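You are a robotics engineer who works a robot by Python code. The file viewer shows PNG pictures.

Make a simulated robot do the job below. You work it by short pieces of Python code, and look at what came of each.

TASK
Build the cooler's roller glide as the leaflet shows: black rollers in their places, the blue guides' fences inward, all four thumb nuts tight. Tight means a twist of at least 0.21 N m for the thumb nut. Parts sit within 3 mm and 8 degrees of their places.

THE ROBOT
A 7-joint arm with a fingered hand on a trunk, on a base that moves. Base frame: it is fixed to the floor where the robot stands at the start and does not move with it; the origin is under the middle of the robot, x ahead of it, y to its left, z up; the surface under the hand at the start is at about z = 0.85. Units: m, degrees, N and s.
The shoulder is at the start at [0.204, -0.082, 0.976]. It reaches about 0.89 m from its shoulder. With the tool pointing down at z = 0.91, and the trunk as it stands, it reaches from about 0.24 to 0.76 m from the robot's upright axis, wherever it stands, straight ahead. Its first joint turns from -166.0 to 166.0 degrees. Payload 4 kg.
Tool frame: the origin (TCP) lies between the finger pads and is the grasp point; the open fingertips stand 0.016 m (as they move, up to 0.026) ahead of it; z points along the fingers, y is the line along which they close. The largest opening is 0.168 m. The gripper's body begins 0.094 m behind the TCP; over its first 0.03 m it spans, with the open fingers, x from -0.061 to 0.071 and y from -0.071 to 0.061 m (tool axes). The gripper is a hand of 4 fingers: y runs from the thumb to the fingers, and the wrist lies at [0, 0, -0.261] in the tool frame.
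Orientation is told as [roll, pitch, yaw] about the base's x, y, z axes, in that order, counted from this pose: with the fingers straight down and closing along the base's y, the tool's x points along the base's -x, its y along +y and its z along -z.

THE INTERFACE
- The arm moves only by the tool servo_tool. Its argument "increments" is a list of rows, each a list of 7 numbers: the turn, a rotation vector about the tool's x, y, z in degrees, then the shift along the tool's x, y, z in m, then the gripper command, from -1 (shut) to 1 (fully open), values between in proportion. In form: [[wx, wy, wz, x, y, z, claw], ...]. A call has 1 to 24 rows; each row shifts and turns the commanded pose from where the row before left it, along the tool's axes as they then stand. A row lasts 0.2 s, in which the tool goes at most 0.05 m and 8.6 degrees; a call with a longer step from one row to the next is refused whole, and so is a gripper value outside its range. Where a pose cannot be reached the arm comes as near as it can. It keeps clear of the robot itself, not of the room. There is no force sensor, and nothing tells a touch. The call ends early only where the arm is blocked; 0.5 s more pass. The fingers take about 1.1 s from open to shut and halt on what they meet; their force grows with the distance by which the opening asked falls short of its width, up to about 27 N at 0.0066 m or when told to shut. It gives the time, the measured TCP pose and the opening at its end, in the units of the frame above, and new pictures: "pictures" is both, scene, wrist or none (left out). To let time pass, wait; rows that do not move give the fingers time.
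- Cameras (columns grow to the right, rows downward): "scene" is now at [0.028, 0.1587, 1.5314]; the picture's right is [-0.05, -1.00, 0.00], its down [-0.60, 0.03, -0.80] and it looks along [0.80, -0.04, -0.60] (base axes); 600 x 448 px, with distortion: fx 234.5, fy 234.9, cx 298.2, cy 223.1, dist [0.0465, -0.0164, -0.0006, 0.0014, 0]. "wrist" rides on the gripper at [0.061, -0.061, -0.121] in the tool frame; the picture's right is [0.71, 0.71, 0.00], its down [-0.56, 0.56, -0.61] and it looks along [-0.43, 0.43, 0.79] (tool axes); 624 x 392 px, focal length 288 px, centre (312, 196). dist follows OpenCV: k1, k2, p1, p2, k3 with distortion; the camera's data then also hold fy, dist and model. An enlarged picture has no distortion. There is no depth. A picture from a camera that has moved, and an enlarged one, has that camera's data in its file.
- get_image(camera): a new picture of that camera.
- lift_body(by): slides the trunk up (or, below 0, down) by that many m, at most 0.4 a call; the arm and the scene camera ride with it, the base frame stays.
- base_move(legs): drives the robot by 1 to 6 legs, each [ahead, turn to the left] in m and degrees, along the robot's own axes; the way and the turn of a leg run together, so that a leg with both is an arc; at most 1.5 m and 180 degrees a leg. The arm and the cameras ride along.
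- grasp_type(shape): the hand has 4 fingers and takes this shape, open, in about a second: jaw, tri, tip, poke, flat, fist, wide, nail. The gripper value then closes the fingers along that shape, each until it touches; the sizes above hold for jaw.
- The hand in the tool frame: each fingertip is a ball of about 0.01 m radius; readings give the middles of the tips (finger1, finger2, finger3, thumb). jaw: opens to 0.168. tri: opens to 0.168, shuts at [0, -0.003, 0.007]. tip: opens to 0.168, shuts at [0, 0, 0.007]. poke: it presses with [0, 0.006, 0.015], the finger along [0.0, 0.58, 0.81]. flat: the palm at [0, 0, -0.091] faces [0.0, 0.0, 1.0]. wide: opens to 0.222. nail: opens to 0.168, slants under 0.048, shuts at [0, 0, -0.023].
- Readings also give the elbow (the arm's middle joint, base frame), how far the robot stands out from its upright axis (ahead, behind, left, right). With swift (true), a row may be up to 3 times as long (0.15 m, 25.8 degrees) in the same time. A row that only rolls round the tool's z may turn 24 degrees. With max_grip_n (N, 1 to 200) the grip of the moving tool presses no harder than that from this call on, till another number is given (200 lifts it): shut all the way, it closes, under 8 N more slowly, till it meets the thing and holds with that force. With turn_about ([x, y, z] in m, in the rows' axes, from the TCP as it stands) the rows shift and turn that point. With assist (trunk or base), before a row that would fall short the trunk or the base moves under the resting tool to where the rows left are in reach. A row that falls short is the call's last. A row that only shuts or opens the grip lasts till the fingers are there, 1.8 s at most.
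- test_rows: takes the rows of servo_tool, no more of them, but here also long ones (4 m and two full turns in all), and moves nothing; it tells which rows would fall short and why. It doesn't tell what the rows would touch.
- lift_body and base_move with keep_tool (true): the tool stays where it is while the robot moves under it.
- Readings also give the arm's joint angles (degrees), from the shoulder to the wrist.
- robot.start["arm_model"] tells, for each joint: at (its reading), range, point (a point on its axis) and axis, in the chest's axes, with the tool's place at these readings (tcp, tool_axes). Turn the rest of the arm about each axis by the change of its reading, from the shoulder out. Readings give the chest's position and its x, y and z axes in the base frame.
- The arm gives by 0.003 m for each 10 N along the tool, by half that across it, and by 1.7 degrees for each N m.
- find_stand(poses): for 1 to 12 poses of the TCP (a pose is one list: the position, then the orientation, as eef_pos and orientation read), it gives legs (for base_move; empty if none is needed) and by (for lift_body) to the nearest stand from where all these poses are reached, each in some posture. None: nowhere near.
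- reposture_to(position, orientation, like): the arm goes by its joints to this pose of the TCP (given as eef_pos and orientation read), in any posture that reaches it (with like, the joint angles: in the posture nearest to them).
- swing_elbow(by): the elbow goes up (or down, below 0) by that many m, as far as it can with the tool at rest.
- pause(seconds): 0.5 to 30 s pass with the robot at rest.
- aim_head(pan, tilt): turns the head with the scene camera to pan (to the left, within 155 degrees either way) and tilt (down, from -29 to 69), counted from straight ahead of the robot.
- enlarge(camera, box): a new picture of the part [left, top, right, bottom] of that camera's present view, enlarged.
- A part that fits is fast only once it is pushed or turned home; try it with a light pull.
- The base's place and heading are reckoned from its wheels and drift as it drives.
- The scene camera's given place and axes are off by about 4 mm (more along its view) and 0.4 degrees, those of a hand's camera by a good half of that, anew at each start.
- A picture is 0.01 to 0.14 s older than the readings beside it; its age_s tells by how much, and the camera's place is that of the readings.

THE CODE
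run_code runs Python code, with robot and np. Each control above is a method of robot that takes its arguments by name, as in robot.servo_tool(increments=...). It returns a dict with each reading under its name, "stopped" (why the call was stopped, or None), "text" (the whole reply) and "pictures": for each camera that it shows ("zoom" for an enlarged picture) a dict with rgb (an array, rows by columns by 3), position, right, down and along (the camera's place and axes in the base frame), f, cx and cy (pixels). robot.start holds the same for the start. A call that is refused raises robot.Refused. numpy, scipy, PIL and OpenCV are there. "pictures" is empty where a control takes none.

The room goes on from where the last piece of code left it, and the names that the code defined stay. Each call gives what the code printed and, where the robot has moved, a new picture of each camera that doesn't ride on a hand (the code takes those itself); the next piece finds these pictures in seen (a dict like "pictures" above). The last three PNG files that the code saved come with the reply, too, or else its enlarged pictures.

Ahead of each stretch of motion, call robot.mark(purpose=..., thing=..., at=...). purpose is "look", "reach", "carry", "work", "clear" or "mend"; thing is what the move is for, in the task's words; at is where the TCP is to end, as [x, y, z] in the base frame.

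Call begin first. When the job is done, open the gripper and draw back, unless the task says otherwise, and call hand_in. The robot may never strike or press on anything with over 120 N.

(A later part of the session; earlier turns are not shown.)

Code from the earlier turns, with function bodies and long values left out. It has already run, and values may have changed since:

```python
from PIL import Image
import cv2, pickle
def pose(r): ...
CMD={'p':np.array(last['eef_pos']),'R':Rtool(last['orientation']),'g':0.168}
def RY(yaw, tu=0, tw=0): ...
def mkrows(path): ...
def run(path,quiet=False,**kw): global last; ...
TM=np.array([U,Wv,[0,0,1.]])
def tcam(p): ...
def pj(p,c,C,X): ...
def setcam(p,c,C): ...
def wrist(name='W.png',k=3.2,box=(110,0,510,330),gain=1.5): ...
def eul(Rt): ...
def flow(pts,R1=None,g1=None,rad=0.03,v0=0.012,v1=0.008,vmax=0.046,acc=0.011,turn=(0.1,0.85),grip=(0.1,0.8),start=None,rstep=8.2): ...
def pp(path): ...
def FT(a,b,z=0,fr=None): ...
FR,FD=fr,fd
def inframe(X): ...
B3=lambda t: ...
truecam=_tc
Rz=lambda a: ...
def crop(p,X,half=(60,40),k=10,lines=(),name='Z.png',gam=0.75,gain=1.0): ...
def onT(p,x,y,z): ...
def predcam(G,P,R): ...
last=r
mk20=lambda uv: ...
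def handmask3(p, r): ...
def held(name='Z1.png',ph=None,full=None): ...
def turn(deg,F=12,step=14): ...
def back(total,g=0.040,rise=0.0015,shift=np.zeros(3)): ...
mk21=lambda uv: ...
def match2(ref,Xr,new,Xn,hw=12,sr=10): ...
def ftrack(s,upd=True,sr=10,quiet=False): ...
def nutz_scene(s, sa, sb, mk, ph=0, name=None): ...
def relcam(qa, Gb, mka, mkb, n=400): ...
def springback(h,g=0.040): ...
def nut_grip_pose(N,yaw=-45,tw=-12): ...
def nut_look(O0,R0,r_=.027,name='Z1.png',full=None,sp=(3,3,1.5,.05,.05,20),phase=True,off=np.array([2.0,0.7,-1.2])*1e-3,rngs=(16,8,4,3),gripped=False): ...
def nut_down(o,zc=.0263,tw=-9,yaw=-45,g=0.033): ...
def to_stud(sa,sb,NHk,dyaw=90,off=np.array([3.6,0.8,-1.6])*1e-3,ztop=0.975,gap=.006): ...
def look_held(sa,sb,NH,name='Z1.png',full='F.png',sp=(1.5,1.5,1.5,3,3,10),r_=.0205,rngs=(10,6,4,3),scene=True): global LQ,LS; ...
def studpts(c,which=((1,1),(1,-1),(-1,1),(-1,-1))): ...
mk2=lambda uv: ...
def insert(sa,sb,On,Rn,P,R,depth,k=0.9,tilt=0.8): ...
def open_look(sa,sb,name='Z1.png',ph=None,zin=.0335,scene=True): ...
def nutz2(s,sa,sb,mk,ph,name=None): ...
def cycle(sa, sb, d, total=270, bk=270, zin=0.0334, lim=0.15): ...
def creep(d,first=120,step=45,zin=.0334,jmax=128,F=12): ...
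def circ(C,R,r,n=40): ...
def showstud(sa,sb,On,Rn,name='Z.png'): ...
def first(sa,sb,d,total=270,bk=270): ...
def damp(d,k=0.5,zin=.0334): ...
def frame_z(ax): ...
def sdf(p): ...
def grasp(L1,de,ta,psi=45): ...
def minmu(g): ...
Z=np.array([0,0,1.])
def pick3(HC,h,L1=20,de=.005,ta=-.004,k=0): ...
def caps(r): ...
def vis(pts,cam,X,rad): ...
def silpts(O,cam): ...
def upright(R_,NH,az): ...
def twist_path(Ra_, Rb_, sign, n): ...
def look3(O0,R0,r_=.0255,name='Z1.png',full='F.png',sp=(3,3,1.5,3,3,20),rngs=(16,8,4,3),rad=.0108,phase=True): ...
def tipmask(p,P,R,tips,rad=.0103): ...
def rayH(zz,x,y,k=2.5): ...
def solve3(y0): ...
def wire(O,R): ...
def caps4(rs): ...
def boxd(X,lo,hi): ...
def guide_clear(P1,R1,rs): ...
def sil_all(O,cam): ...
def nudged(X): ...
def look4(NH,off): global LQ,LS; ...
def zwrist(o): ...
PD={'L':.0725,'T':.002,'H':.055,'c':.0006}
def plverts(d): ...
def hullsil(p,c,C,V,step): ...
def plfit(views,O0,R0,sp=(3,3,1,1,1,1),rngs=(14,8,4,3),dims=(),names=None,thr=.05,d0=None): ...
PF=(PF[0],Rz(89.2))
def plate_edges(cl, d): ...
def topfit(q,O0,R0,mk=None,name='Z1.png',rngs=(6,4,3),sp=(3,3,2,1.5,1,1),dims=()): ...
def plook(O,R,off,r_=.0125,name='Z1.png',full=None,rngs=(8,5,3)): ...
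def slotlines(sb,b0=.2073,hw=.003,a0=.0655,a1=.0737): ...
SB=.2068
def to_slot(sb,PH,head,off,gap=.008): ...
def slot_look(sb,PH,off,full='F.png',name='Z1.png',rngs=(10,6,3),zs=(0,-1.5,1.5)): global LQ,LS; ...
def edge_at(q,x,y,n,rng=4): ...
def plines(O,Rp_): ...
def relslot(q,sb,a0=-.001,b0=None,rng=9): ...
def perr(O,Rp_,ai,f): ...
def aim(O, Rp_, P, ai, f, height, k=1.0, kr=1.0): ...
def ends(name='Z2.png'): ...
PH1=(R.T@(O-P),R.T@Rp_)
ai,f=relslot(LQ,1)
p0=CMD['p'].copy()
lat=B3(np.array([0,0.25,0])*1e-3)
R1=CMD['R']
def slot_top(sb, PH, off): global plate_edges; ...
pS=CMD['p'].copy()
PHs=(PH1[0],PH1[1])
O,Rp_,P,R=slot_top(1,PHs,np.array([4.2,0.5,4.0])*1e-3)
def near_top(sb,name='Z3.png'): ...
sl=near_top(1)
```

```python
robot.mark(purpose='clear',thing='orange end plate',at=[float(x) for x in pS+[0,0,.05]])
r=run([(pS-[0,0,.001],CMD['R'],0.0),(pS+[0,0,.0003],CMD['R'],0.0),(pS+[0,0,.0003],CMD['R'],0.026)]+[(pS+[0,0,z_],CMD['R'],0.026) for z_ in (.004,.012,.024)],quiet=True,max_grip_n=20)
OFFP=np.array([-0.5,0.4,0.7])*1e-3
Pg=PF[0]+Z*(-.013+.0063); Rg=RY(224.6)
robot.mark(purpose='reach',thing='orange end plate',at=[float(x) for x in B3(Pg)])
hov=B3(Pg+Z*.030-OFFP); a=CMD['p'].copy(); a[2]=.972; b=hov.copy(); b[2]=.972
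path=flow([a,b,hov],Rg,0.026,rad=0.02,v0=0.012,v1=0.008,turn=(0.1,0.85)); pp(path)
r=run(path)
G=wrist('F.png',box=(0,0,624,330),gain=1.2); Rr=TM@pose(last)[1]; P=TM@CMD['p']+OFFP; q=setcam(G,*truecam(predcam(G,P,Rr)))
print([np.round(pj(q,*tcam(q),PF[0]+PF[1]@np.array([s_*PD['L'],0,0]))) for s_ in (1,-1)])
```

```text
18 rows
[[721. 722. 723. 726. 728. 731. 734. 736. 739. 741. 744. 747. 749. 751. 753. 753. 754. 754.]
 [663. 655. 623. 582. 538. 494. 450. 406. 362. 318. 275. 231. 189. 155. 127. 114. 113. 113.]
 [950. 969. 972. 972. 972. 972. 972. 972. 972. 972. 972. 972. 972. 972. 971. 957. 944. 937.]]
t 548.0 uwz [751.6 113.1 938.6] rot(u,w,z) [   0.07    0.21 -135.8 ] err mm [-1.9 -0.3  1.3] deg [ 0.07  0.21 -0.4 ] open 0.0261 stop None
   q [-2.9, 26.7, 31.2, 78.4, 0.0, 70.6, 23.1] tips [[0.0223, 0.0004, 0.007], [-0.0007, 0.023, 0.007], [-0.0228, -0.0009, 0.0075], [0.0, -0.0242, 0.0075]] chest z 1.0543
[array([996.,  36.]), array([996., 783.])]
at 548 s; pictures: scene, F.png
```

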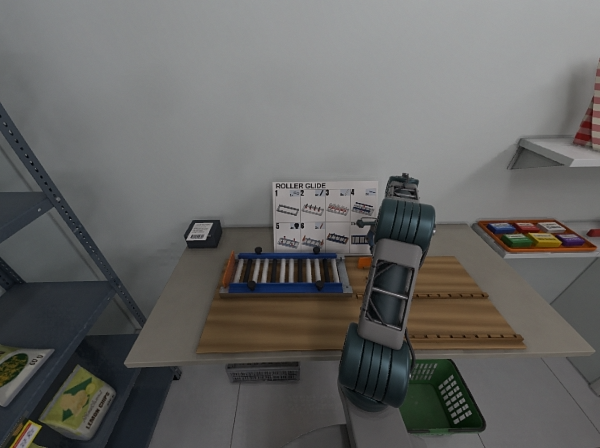

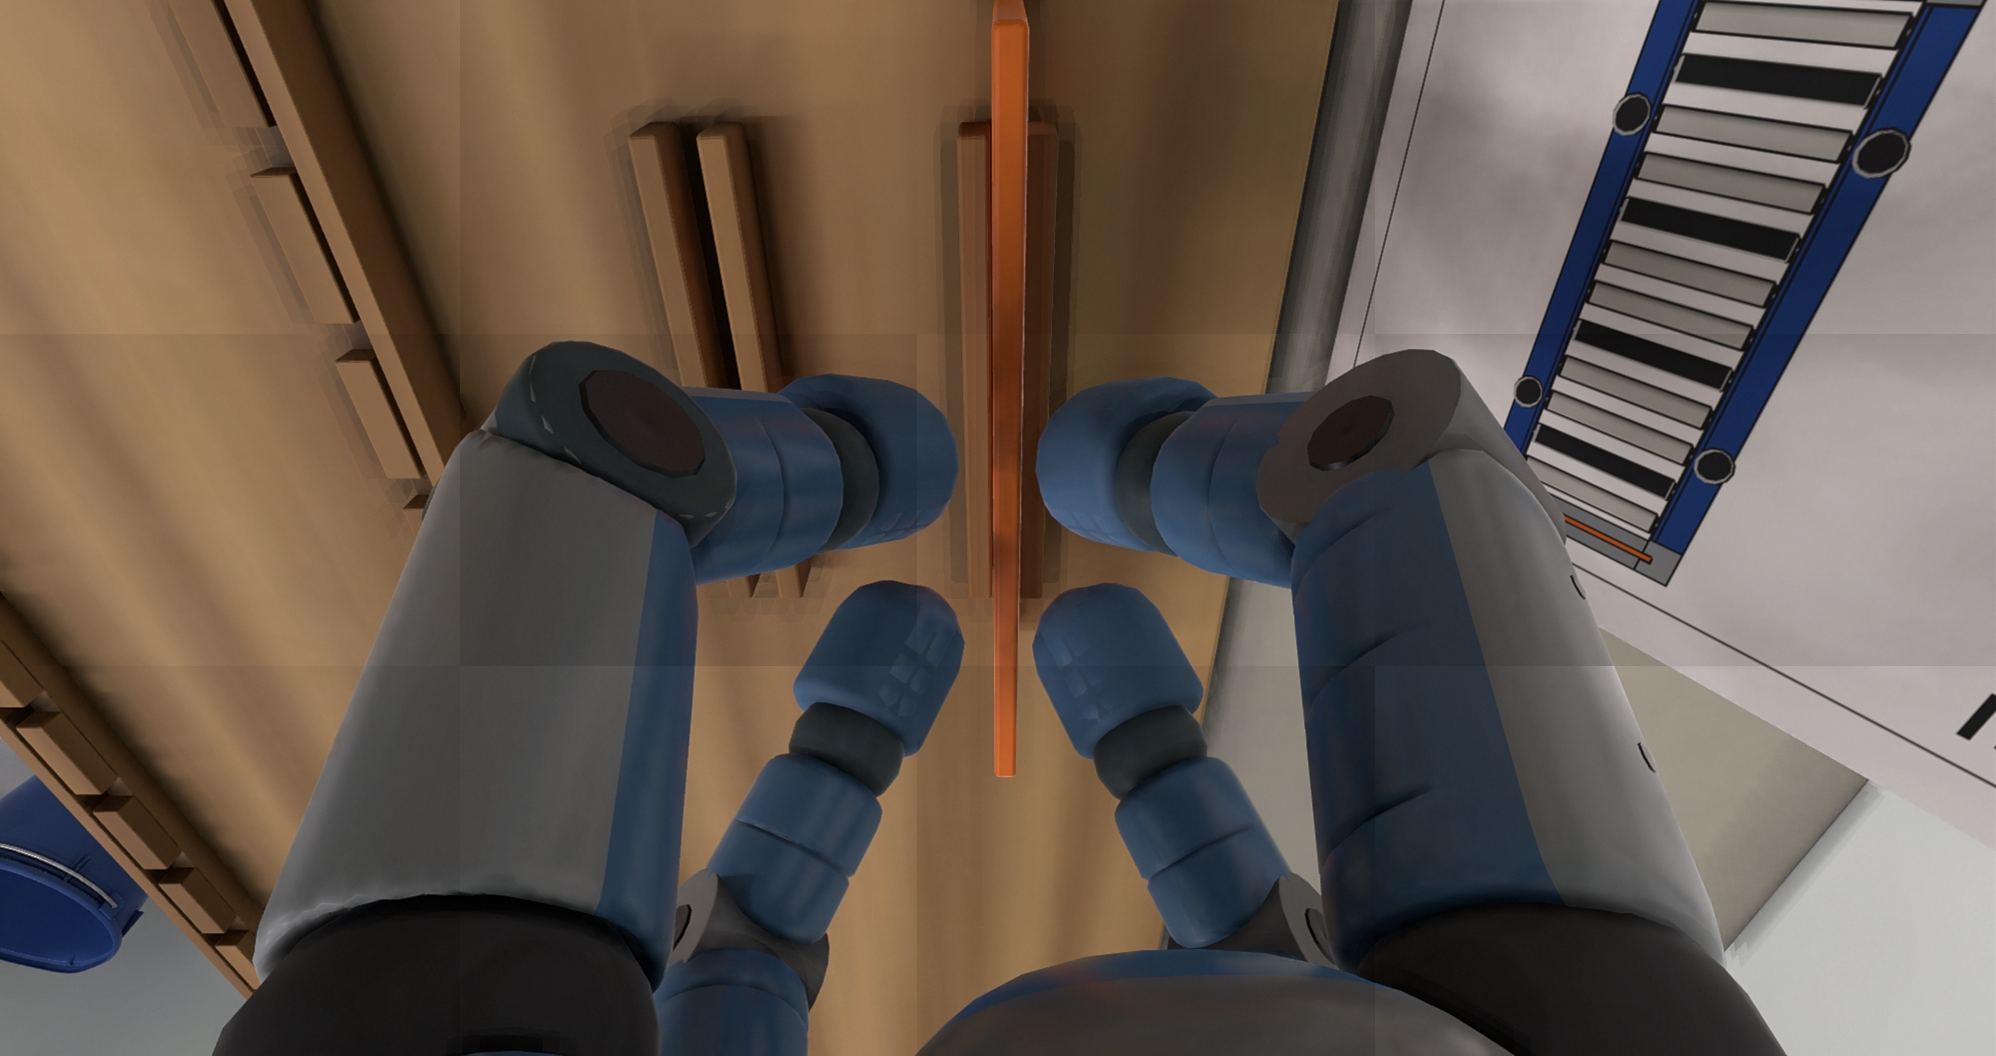

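```python
from scipy.optimize import brentq
fL=lambda z_:np.linalg.norm(onT(q,1010,20.5,z_-.001)-onT(q,1005,775.5,z_-.0003))-.1447
z_=brentq(fL,.90,.93); A=onT(q,1010,20.5,z_-.001); B=onT(q,1005,775.5,z_-.0003); O_=(A+B)/2; O_[2]=z_; print(z_,O_)
o=topfit(q,O_,Rz(np.degrees(np.arctan2(*(A-B)[[1,0]]))),mk=handmask3(q,.0215),rngs=(4,3),sp=(3,3,2,.2,.1,1),name=None)
dl=o[0]-P-np.array([0,0,.0067]); dyw=np.degrees(np.arctan2(o[1][1,0],o[1][0,0]))+135-(eul(Rr)[2]+360); print(dl*1000,dyw)
assert np.abs(dl[:2]).max()<.005 and -.035<dl[2]<-.027
p0=CMD['p'].copy(); lat=B3(np.r_[dl[:2]*.9,0]); R1=Rz(dyw)@CMD['R']
r=run([(p0+lat*min(1,k*.55)+[0,0,f_*dl[2]],R1,0.026) for k,f_ in enumerate((.06,.2,.42,.66,.85,.96,1),1)])
o2=plook(o[0],o[1],OFFP,r_=.0215,rngs=(10,6,3))
```

```text
0.9143625106477556 [0.7549 0.1154 0.9144]
top: O [754.9  115.44 914.38] heading 89.22 up [ 0.0019 -0.0005  1.    ] shift [-0.03 -0.    0.01  0.11 -0.03 -0.05] sd [0.03 0.06 0.22 0.14 0.1  0.04] inl [(76, 88), (5, 5), (5, 5), (0, 0), (10, 10)]
[  1.8822   1.7082 -30.3542] 0.017125451777530998
t 549.7 uwz [754.3 115.3 908.6] rot(u,w,z) [   0.      0.14 -135.8 ] err mm [-0.9  0.5  1.6] deg [ 0.    0.14 -0.42] open 0.0261 stop None
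   q [-3.5, 27.1, 33.4, 80.8, 0.0, 65.9, 23.3] tips [[0.0223, 0.0004, 0.007], [-0.0007, 0.023, 0.007], [-0.0228, -0.0009, 0.0075], [0.0, -0.0242, 0.0075]] chest z 1.0543
top: O [754.36 114.18 913.55] heading 89.24 up [ 0.0008 -0.0024  1.    ] shift [-0.54 -1.25 -0.83 -0.06 -0.11  0.03] sd [0.03 0.04 0.16 0.1  0.07 0.03] inl [(78, 92), (5, 5), (5, 5), (5, 5), (16, 16)]
from TCP [-0.35 -1.08  5.87] hand [   0.      0.14 -135.8 ]
at 550 s; pictures: scene, Z1.png
```

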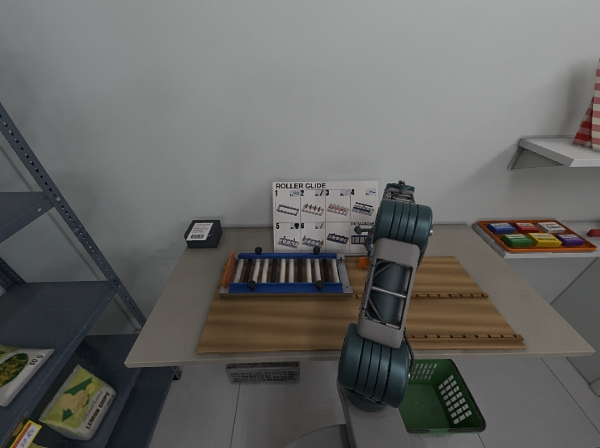

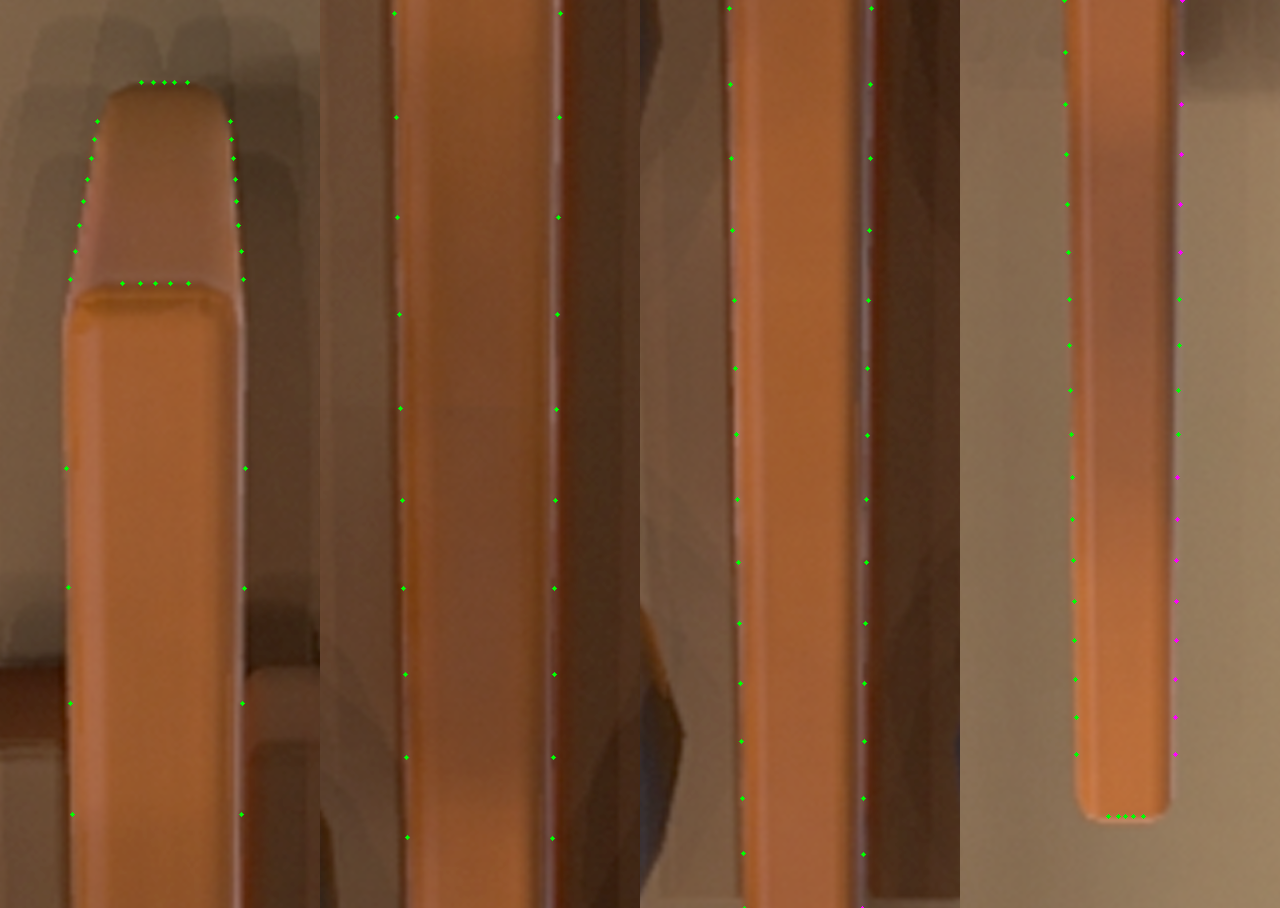

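```python
r=run([(CMD['p'],CMD['R'],0.0)],max_grip_n=20)
o3=plook(o2[0],o2[1],OFFP,r_=.015,name=None)
PH2=(o3[3].T@(o3[0]+Z*.0012-o3[2]),o3[3].T@o3[1])
OFFR=np.array([1.2,0.8,0.2])*1e-3
Rp_=Rz(np.degrees(FR[2])+180.1); Rt=Rp_@PH2[1].T; Pd=FT(-.0006,-.2072,.007+PD['H'])-Rt@PH2[0]; tgt=B3(Pd-OFFR)
p0=CMD['p'].copy(); pre=[(p0+[0,0,z_],CMD['R'],0.0) for z_ in (.002,.007,.016,.028)]
a=p0.copy(); a[2]=.972; b=tgt.copy(); b[2]=.972
path=pre+flow([a,b,tgt],TM.T@Rt,0.0,rad=0.012,v0=0.02,v1=0.005,turn=(0.03,0.8),start=pre[-1]); pp(path); print(np.round([eul(TM@p[1])[2] for p in path]))
print(robot.test_rows(increments=mkrows(path[-24:]))['text'][:100])
```

```text
t 551.1 uwz [754.3 115.1 908.7] rot(u,w,z) [   0.      0.14 -135.8 ] err mm [-0.9  0.2  1.7] deg [ 0.    0.14 -0.42] open 0.0105 stop None
   q [-3.5, 27.1, 33.4, 80.8, 0.1, 65.9, 23.3] tips [[0.0128, -0.0006, 0.0058], [0.0005, 0.0131, 0.0058], [-0.0123, 0.0, 0.0055], [-0.0001, -0.0124, 0.0047]] chest z 1.0543
top: O [755.38 114.26 914.75] heading 89.87 up [ 0.0265 -0.0072  0.9996] shift [ 1.02  0.08  1.2   1.48 -0.26  0.63] sd [0.03 0.04 0.15 0.11 0.08 0.04] inl [(66, 66), (5, 5), (5, 5), (5, 5), (16, 16)]
from TCP [ 0.67 -1.01  7.07] hand [   0.      0.14 -135.8 ]
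18 rows
[[755. 755. 755. 755. 755. 755. 753. 747. 740. 732. 726. 720. 715. 712. 712. 712. 712. 712.]
 [115. 115. 115. 115. 115. 115. 120. 139. 162. 185. 205. 222. 237. 247. 248. 248. 248. 248.]
 [909. 914. 923. 935. 944. 957. 971. 972. 972. 972. 972. 972. 972. 966. 956. 948. 943. 940.]]
[-135. -135. -135. -135. -131. -122. -114. -106.  -98.  -90.  -82.  -73.  -65.  -57.  -49.  -47.  -47.  -47.]
every row is in reach
fingertips at the last pose, as now bent (base frame): [[0.735, 0.144, 0.936],
at 551 s; pictures: scene, 2736_zoom.png, 2737_zoom.png, 2738_zoom.png
```

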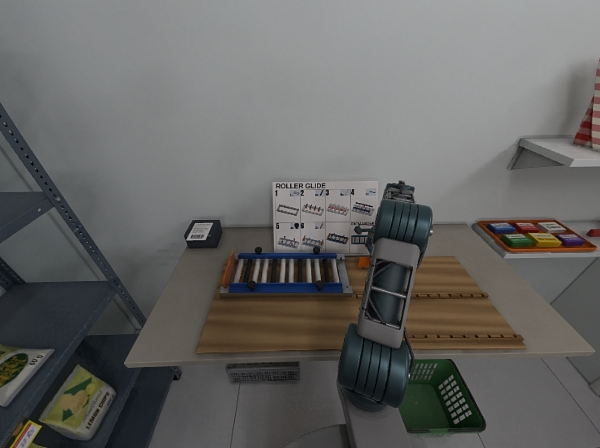

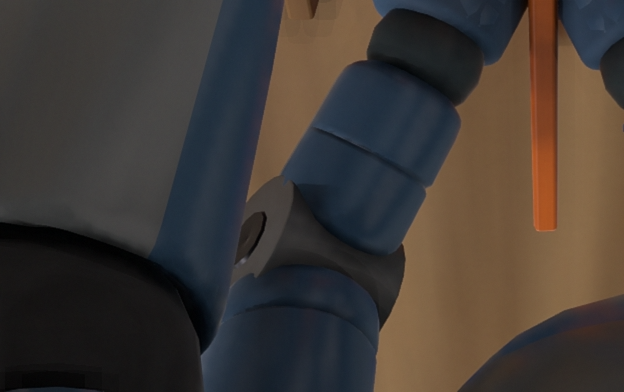

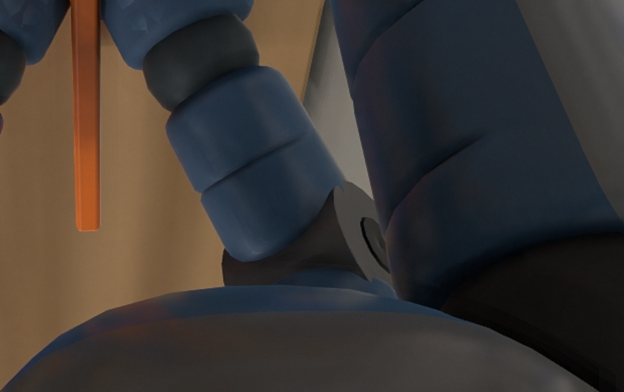

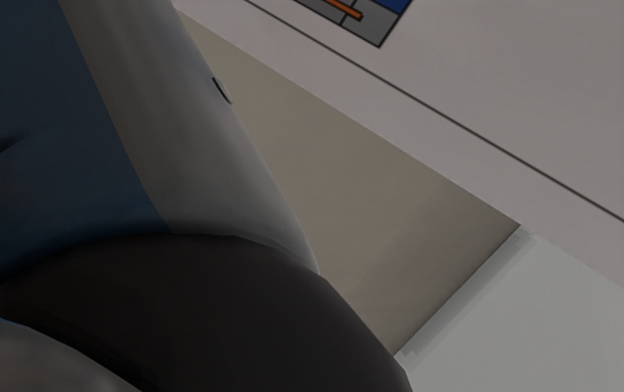

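```python
robot.mark(purpose='carry',thing='orange end plate',at=[float(x) for x in B3(Pd-Z*.0246)])
r=run(path,max_grip_n=20)
O,Rp_,P,R=slot_look(-1,PH2,OFFR,rngs=(14,8,4,3)); ai,f=relslot(LQ,-1,rng=12); e_=perr(O,Rp_,ai,f); ends()
```

```text
t 555.2 uwz [711.8 249.1 942. ] rot(u,w,z) [  1.33  -0.28 -47.7 ] err mm [-0.1  1.   1.9] deg [-0.03  0.18 -0.53] open 0.0105 stop None
   q [-6.2, 15.8, 15.5, 101.3, -3.0, 63.2, -48.1] tips [[0.0128, -0.0006, 0.0058], [-0.0001, 0.0135, 0.0049], [-0.0123, 0.0, 0.0055], [-0.0001, -0.0124, 0.0047]] chest z 1.0548
locate: corr [-0.76 -0.3   0.53 -1.31 -0.41  1.9 ] inl 131 / 162  TCP [712.38 248.58 940.85] rot [  1.26  -0.3  -47.6 ]  -cmd [0.49 0.5  0.77]
top: O [713.59 248.85 950.29] heading 178.06 up [ 0.0099 -0.004   0.9999] shift [ 0.23 -0.17  1.15 -0.33 -0.42 -0.02] sd [0.05 0.03 0.2  0.12 0.08 0.04] inl [(32, 66), (4, 5), (5, 5), (5, 5), (14, 16)]
 bottom corner in frame axes [ -74.09 -207.04    9.44]
 bottom corner in frame axes [  70.9  -207.89    7.99]
 top middle [  -1.05 -207.67   63.71] in hand [-0.5   1.24 -9.42]
cross member: width 29.86 slopes [-0.0004 -0.0007] rms [0.02 0.04] b at -72,0,72 [-207.46 -207.5  -207.54] a centre 0.51 -0.66 7 4
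 corner a=-74: da, db, height [-2.1   0.42  9.44]
 corner a=+71: da, db, height [-2.11 -0.35  7.99]
 top db -0.17
at 555 s; pictures: scene, F.png, Z1.png, Z2.png
```

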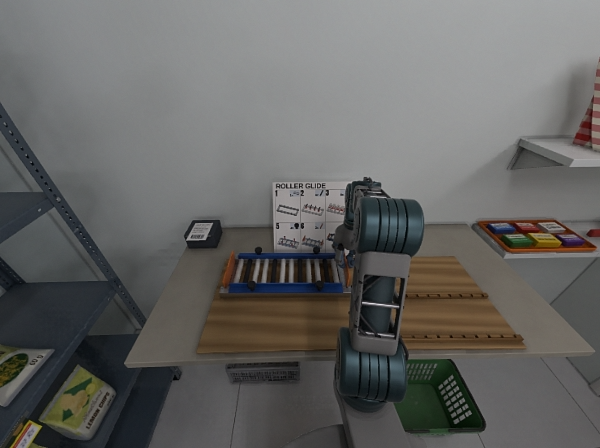

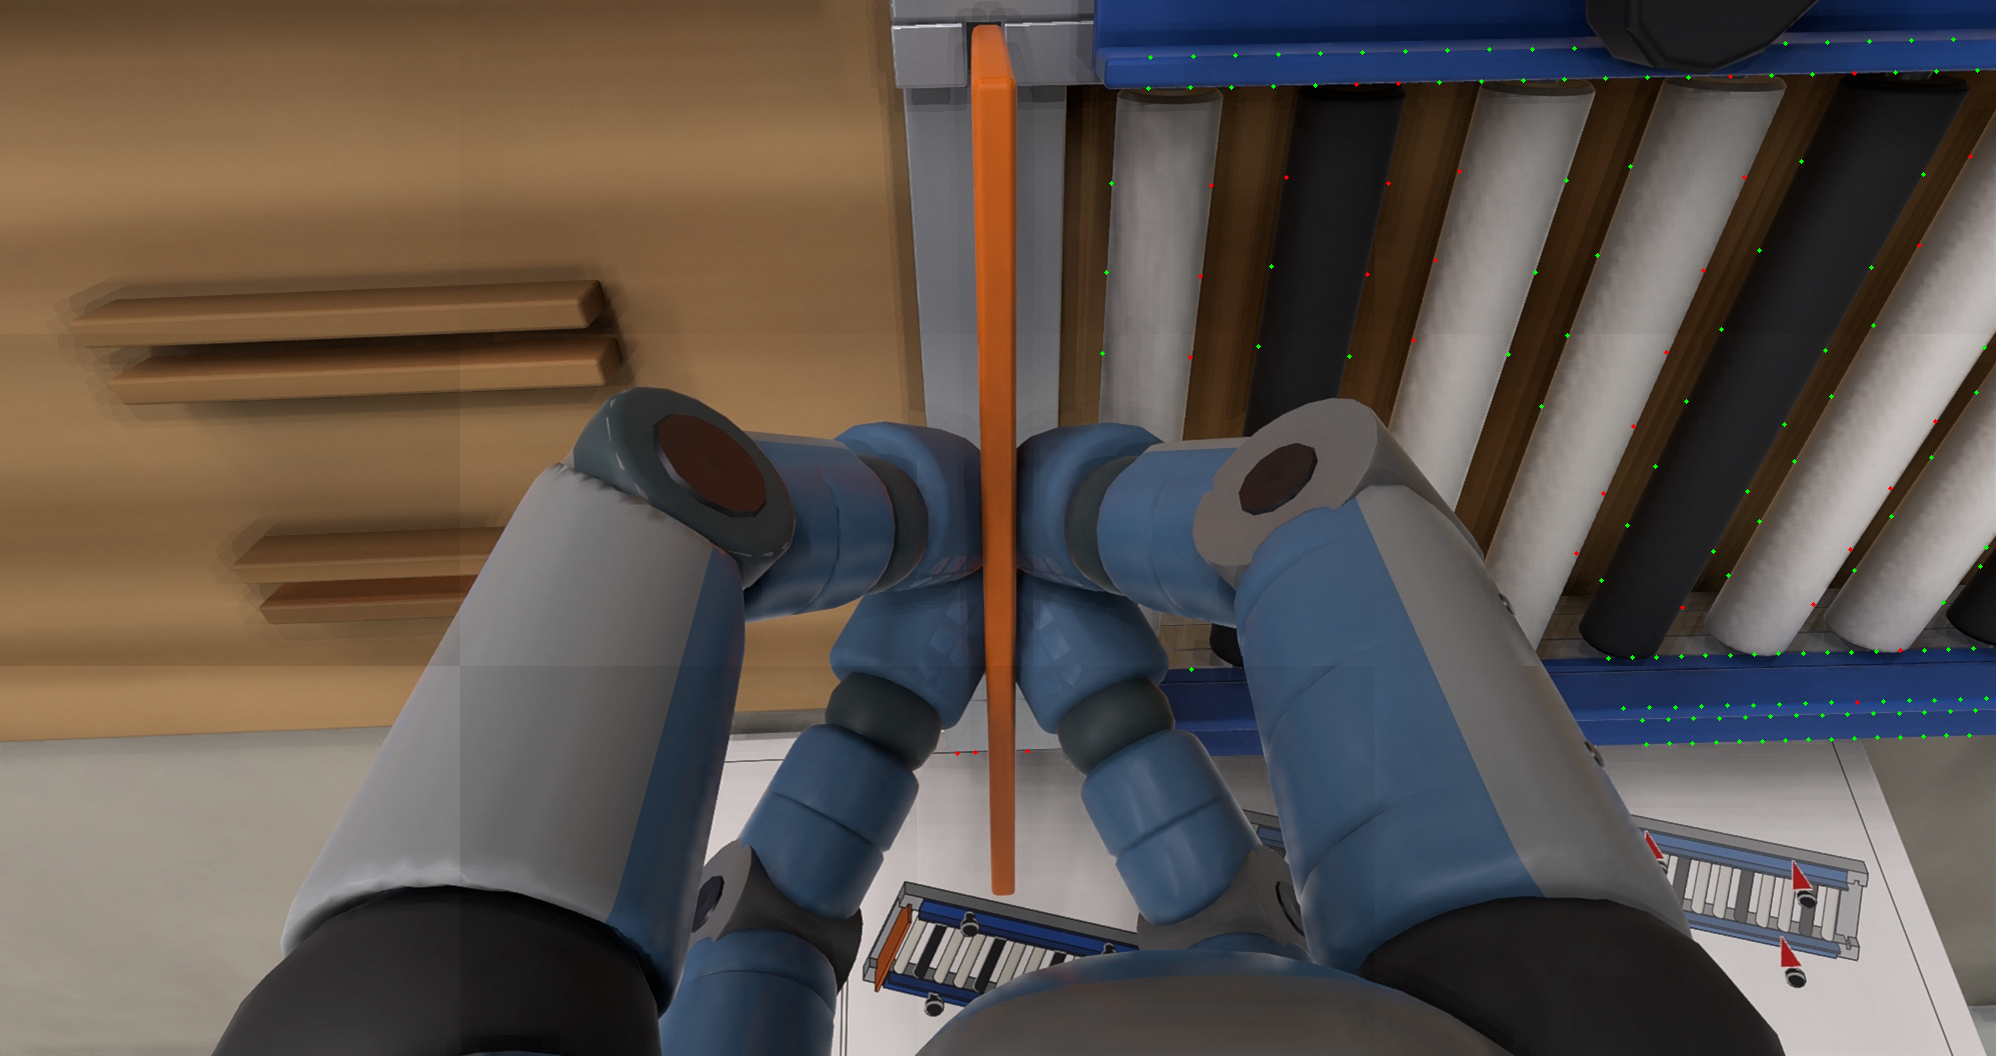

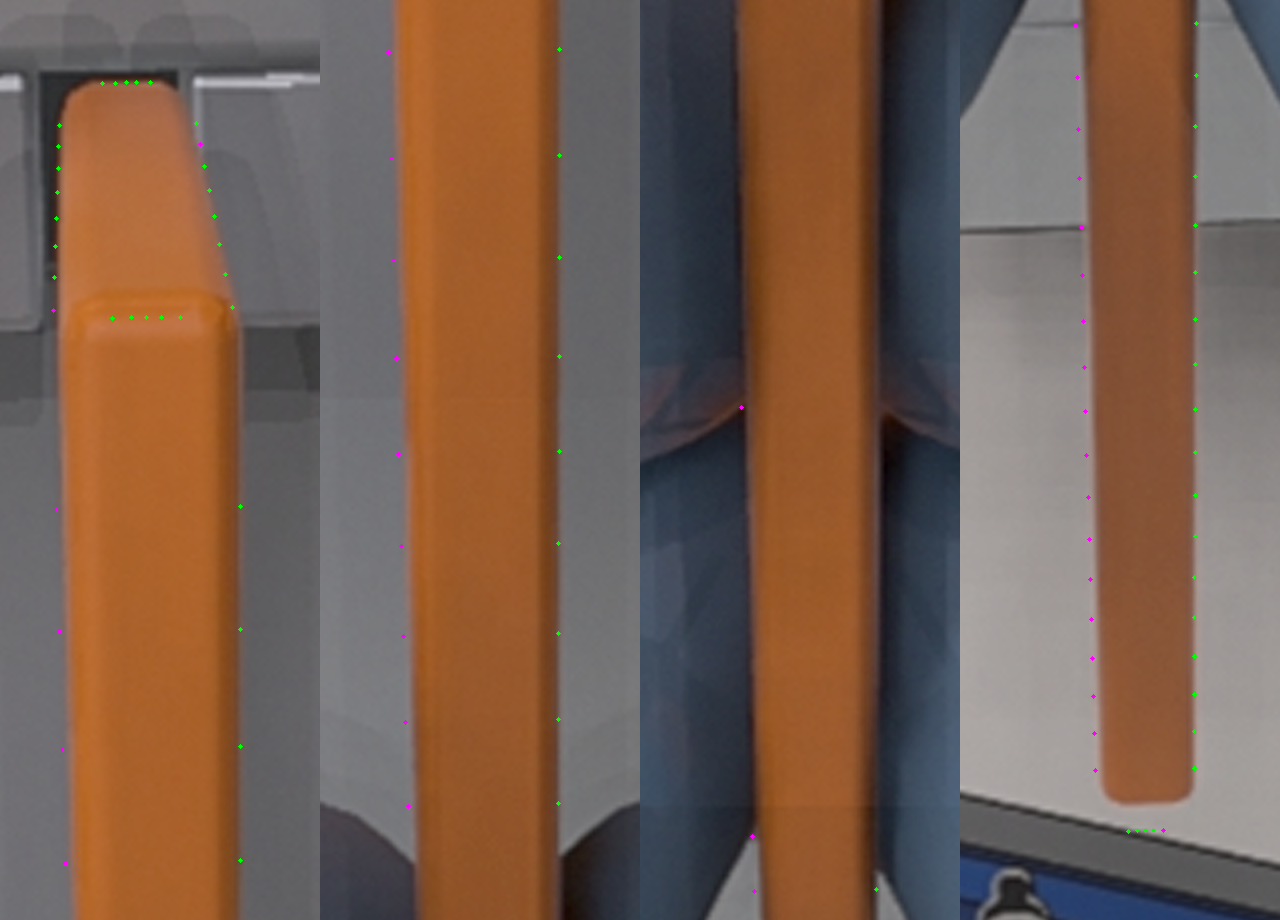

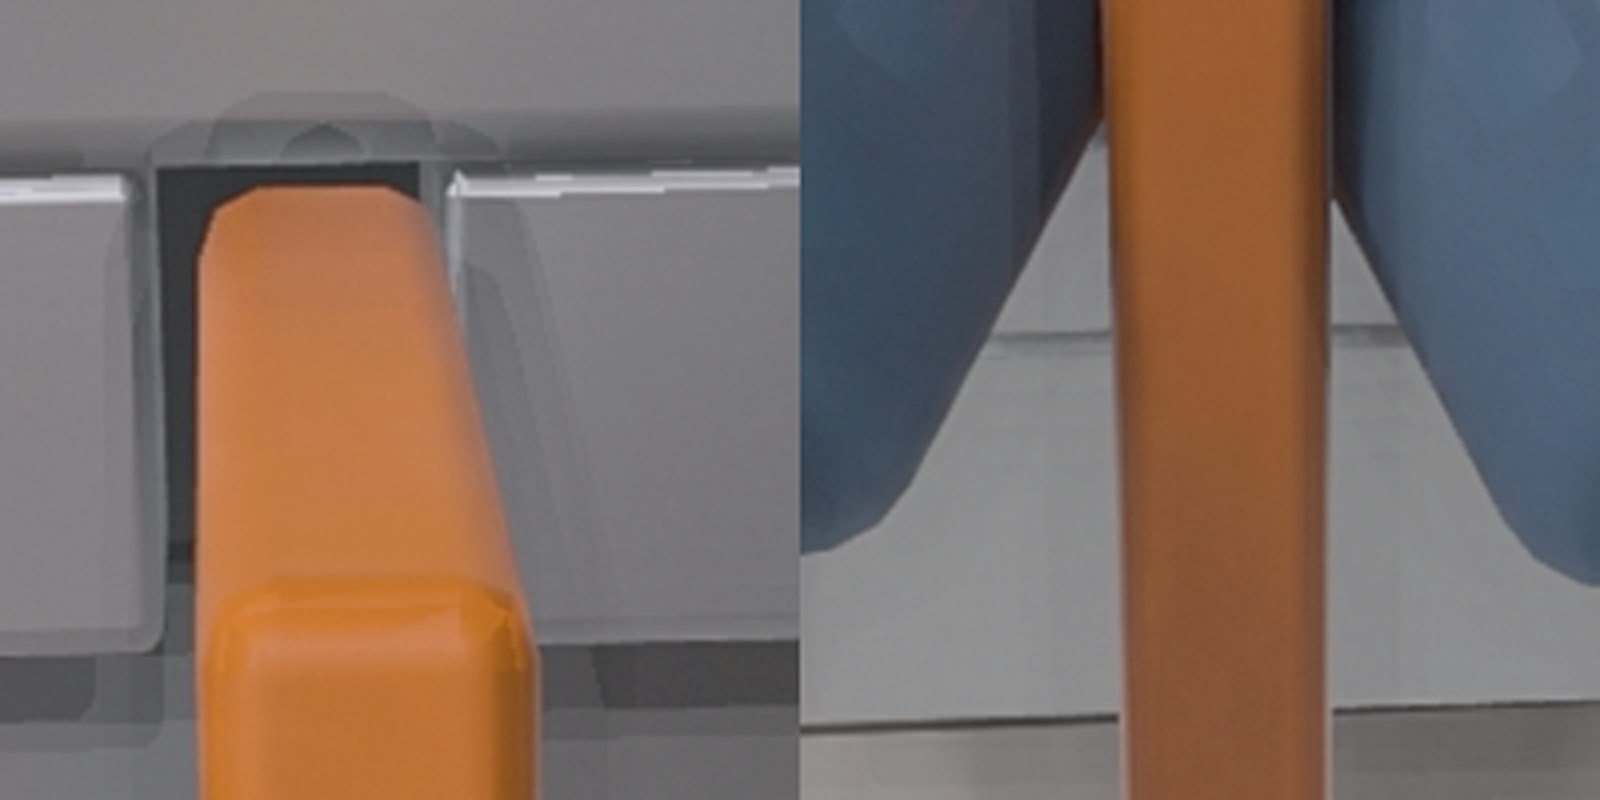

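```python
PD['T']=.00242
PH2=(o3[3].T@(o3[0]-o3[2]),o3[3].T@o3[1]); q=LQ; hm=handmask3(q,.015)
O,Rp_=topfit(q,P+R@PH2[0],R@PH2[1],mk=hm,rngs=(4,3,3)); print('in hand',np.round(R.T@(O-P)*1000,2)); e_=perr(O,Rp_,ai,f)
c,C=tcam(q)
for nm,x,y,n in (('slot end',985,22.5,(0,1)),('wall L',967,40,(1,0)),('wall R',1002,25,(1,0)),('rail inner',935,87,(0,1)),('rail inner',1040,85,(0,1))):
    e=edge_at(q,x,y,n,3); print(nm,np.round(e,1),np.round(inframe(onT(q,*e,FR[3]-.0006))*1000,2))
```

```text
top: O [713.31 249.04 948.06] heading 178.07 up [0.     0.0014 1.    ] shift [-0.07 -0.    0.12 -0.03  0.15  0.  ] sd [0.04 0.03 0.15 0.1  0.07 0.03] inl [(67, 67), (5, 5), (5, 5), (5, 5), (16, 16)]
in hand [-0.19  1.12 -7.19]
 corner a=-74: da, db, height [-1.85  0.3   6.48]
 corner a=+71: da, db, height [-1.85 -0.43  6.48]
 top db 0.01
slot end [985.   24.5] [ -73.13 -207.3    -0.6 ]
wall L [966.4  40. ] [ -71.08 -210.36   -0.6 ]
wall R [1000.5   25. ] [ -73.02 -204.81   -0.6 ]
rail inner [935.   87.5] [ -64.49 -215.82   -0.6 ]
rail inner [1040.    84.7] [ -64.57 -198.37   -0.6 ]
at 555 s; pictures: Z1.png
```

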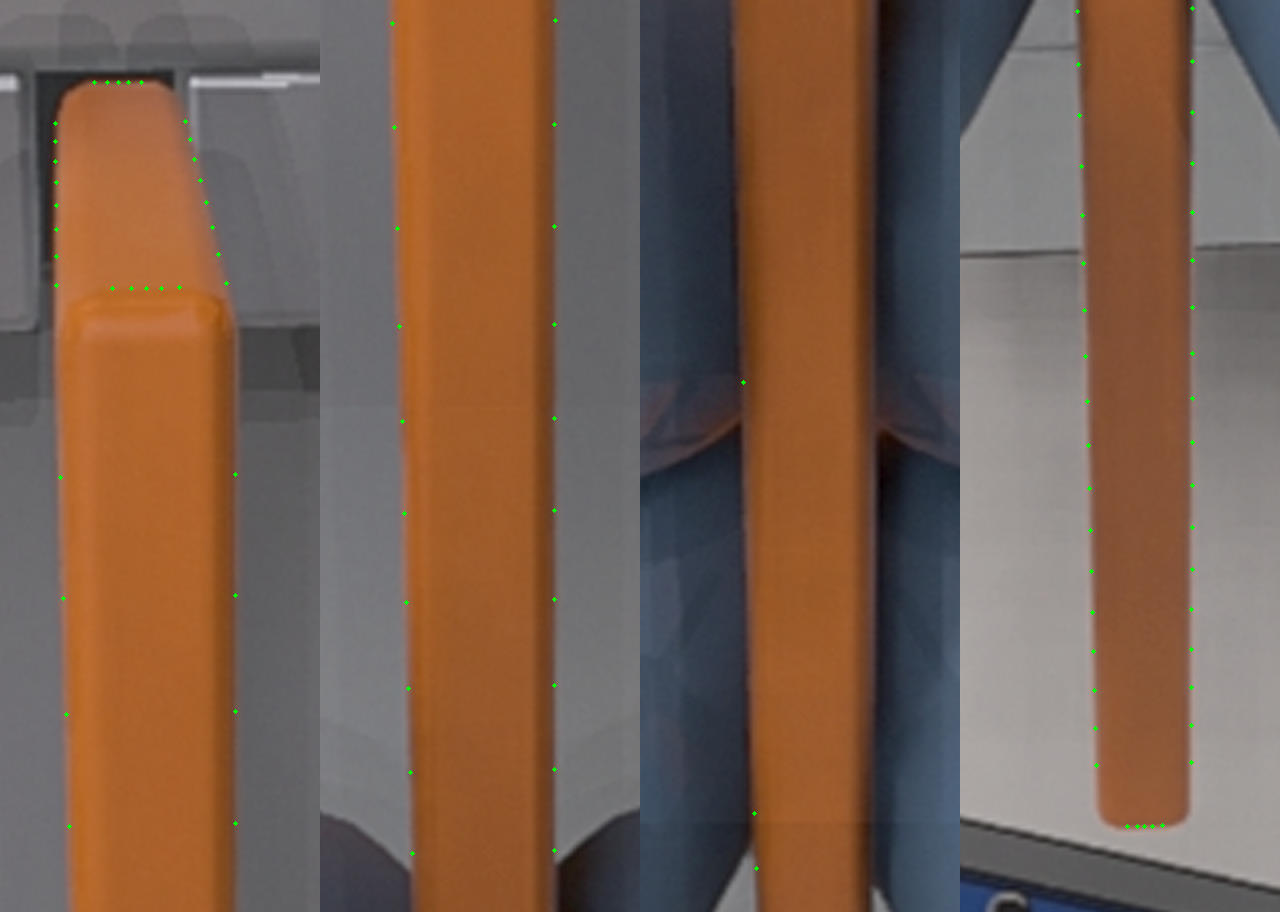

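```python
p0=CMD['p'].copy(); R0=CMD['R']; lat=B3(np.array([1.25,-0.1,0])*1e-3); PH2=(R.T@(O-P),R.T@Rp_)
r=run([(p0+lat*min(1,k*.6)-[0,0,z_],Rz(.29*min(1,k*.6))@R0,0.0) for k,z_ in enumerate((.0008,.0024,.004,.0048),1)],max_grip_n=20)
O,Rp_,P,R=slot_look(-1,PH2,np.array([0.5,0.5,0.7])*1e-3,full=None,rngs=(3,3)); ai,f=relslot(LQ,-1); e_=perr(O,Rp_,ai,f); ends()
```

```text
t 556.2 uwz [713.4 249.5 937.5] rot(u,w,z) [  1.34  -0.12 -47.01] err mm [0.2 1.5 2.2] deg [-0.03  0.32 -0.12] open 0.0105 stop None
   q [-6.0, 15.6, 16.2, 101.1, -2.9, 62.7, -48.7] tips [[0.0128, -0.0006, 0.0058], [-0.0001, 0.0135, 0.0049], [-0.0123, 0.0, 0.0055], [-0.0001, -0.0124, 0.0047]] chest z 1.0548
locate: corr [ 1.04 -0.66  1.99 -0.84 -1.65 -0.91] inl 125 / 156  TCP [714.88 247.64 936.61] rot [  1.29  -0.21 -47.06]  -cmd [ 1.74 -0.34  1.33]
top: O [715.8  248.09 943.84] heading 178.66 up [ 0.0011 -0.0017  1.    ] shift [-0.01 -0.02  0.02 -0.15  0.    0.04] sd [0.04 0.03 0.15 0.1  0.07 0.03] inl [(67, 67), (5, 5), (5, 5), (5, 5), (16, 16)]
 bottom corner in frame axes [ -71.39 -208.61    2.35]
 bottom corner in frame axes [  73.61 -207.95    2.18]
 top middle [   1.18 -208.37   57.27] in hand [-0.2   1.1  -7.22]
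cross member: width 29.83 slopes [ 0.0007 -0.0001] rms [0.02 0.03] b at -72,0,72 [-207.6  -207.58 -207.56] a centre 0.04 -0.78 3 4
 corner a=-71: da, db, height [ 1.07 -1.01  2.35]
 corner a=+74: da, db, height [ 1.07 -0.39  2.18]
 top db -0.79
at 556 s; pictures: scene, Z1.png, Z2.png
```

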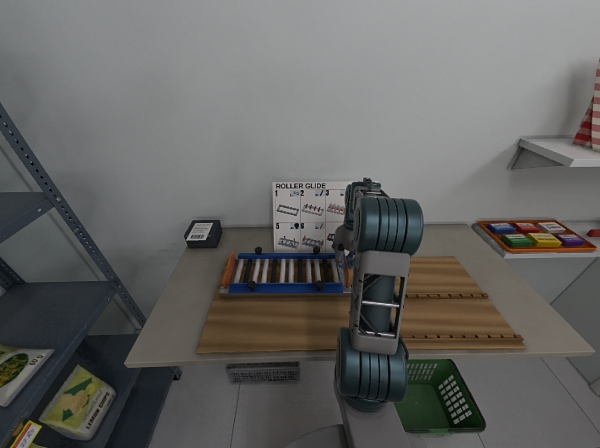

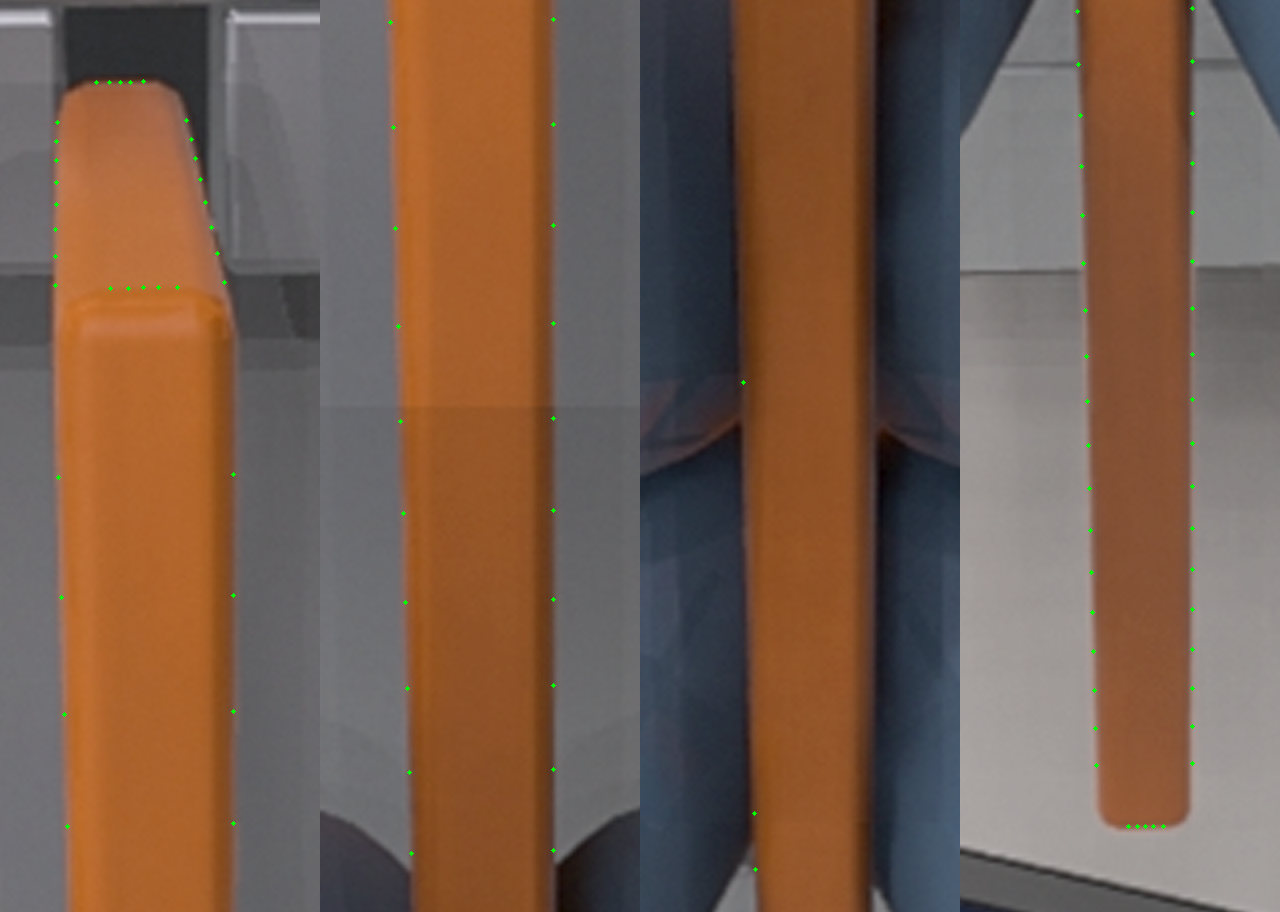

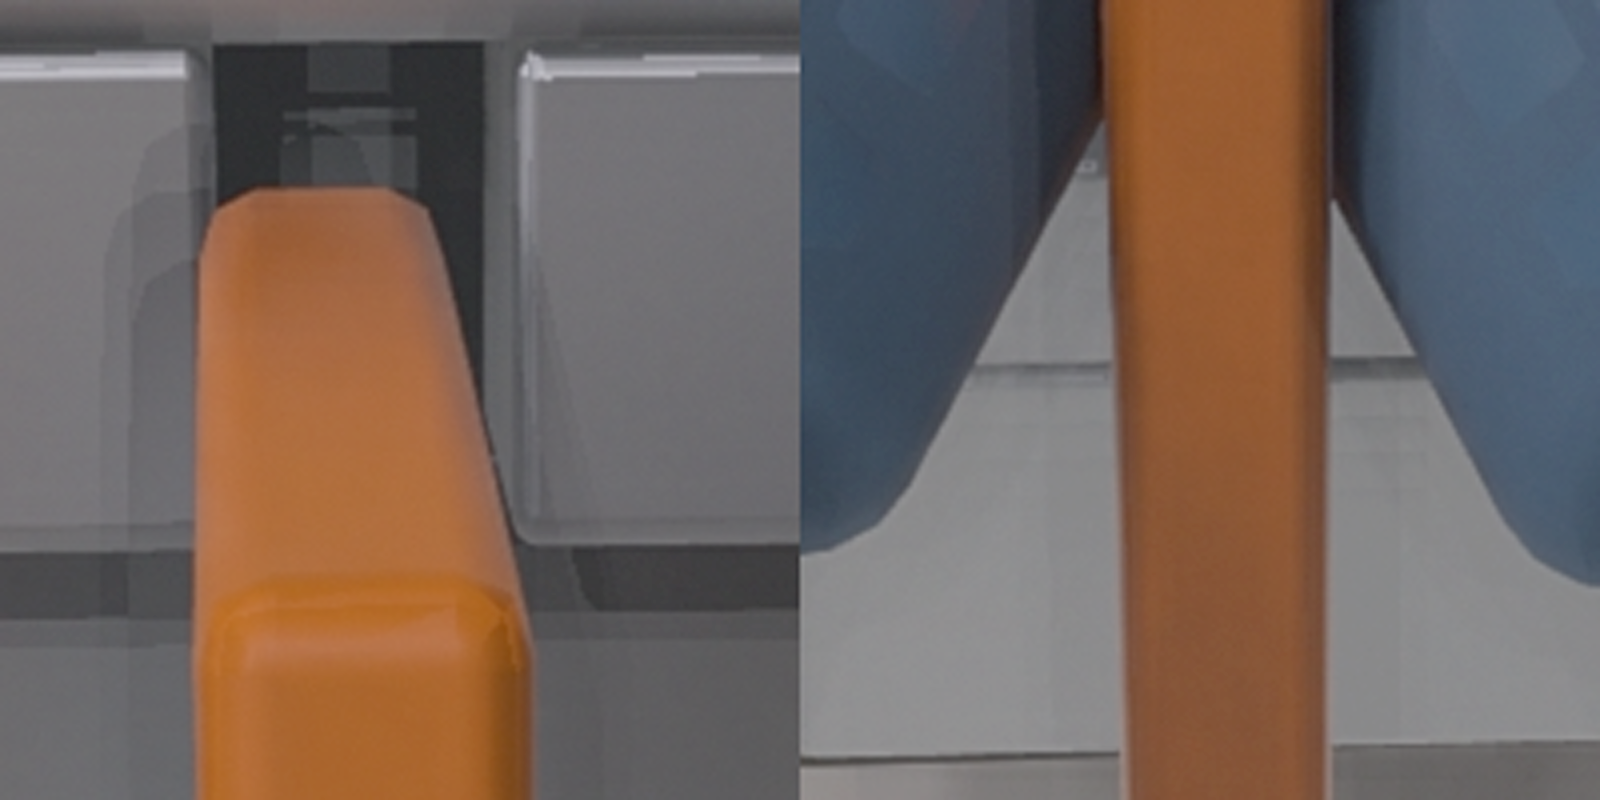

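```python
p0=CMD['p'].copy(); R0=CMD['R']; lat=B3(np.array([-1.0,0.5,0])*1e-3); PH2=(R.T@(O-P),R.T@Rp_)
r=run([(p0+lat*.6-[0,0,.0003],Rz(-.12)@R0,0.0),(p0+lat-[0,0,.0007],Rz(-.2)@R0,0.0)],max_grip_n=20)
O,Rp_,P,R=slot_look(-1,PH2,np.array([1.4,0,1.2])*1e-3,full=None,rngs=(3,3),name=None); ai,f=relslot(LQ,-1); e_=perr(O,Rp_,ai,f); ends()
```

```text
t 557.1 uwz [711.  249.1 936.6] rot(u,w,z) [  1.27  -0.05 -47.31] err mm [-1.2  0.6  2. ] deg [-0.1   0.39 -0.22] open 0.0104 stop None
   q [-6.1, 15.6, 16.1, 101.6, -2.9, 62.3, -48.6] tips [[0.0128, -0.0006, 0.0058], [-0.0001, 0.0135, 0.0049], [-0.0123, 0.0, 0.0055], [-0.0001, -0.0124, 0.0047]] chest z 1.0548
locate: corr [-0.57  0.03 -0.5  -0.55 -1.48  3.08] inl 126 / 156  TCP [713.15 248.71 935.41] rot [  1.24  -0.13 -47.13]  -cmd [1.01 0.23 0.82]
top: O [714.07 249.16 942.63] heading 178.59 up [0.0021 0.0004 1.    ] shift [-0.01  0.   -0.01  0.07  0.03  0.  ] sd [0.04 0.03 0.15 0.1  0.07 0.03] inl [(64, 65), (5, 5), (5, 5), (5, 5), (16, 16)]
 bottom corner in frame axes [ -73.19 -207.61    1.2 ]
 bottom corner in frame axes [  71.8  -207.12    0.9 ]
 top middle [  -0.58 -207.34   56.05] in hand [-0.19  1.1  -7.2 ]
cross member: width 29.86 slopes [-0.0008 -0.0013] rms [0.02 0.03] b at -72,0,72 [-207.53 -207.6  -207.68] a centre nan -0.82 0 4
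 corner a=-73: da, db, height [  nan -0.08  1.2 ]
 corner a=+72: da, db, height [ nan 0.56 0.9 ]
 top db 0.26
at 557 s; pictures: scene, Z2.png
```

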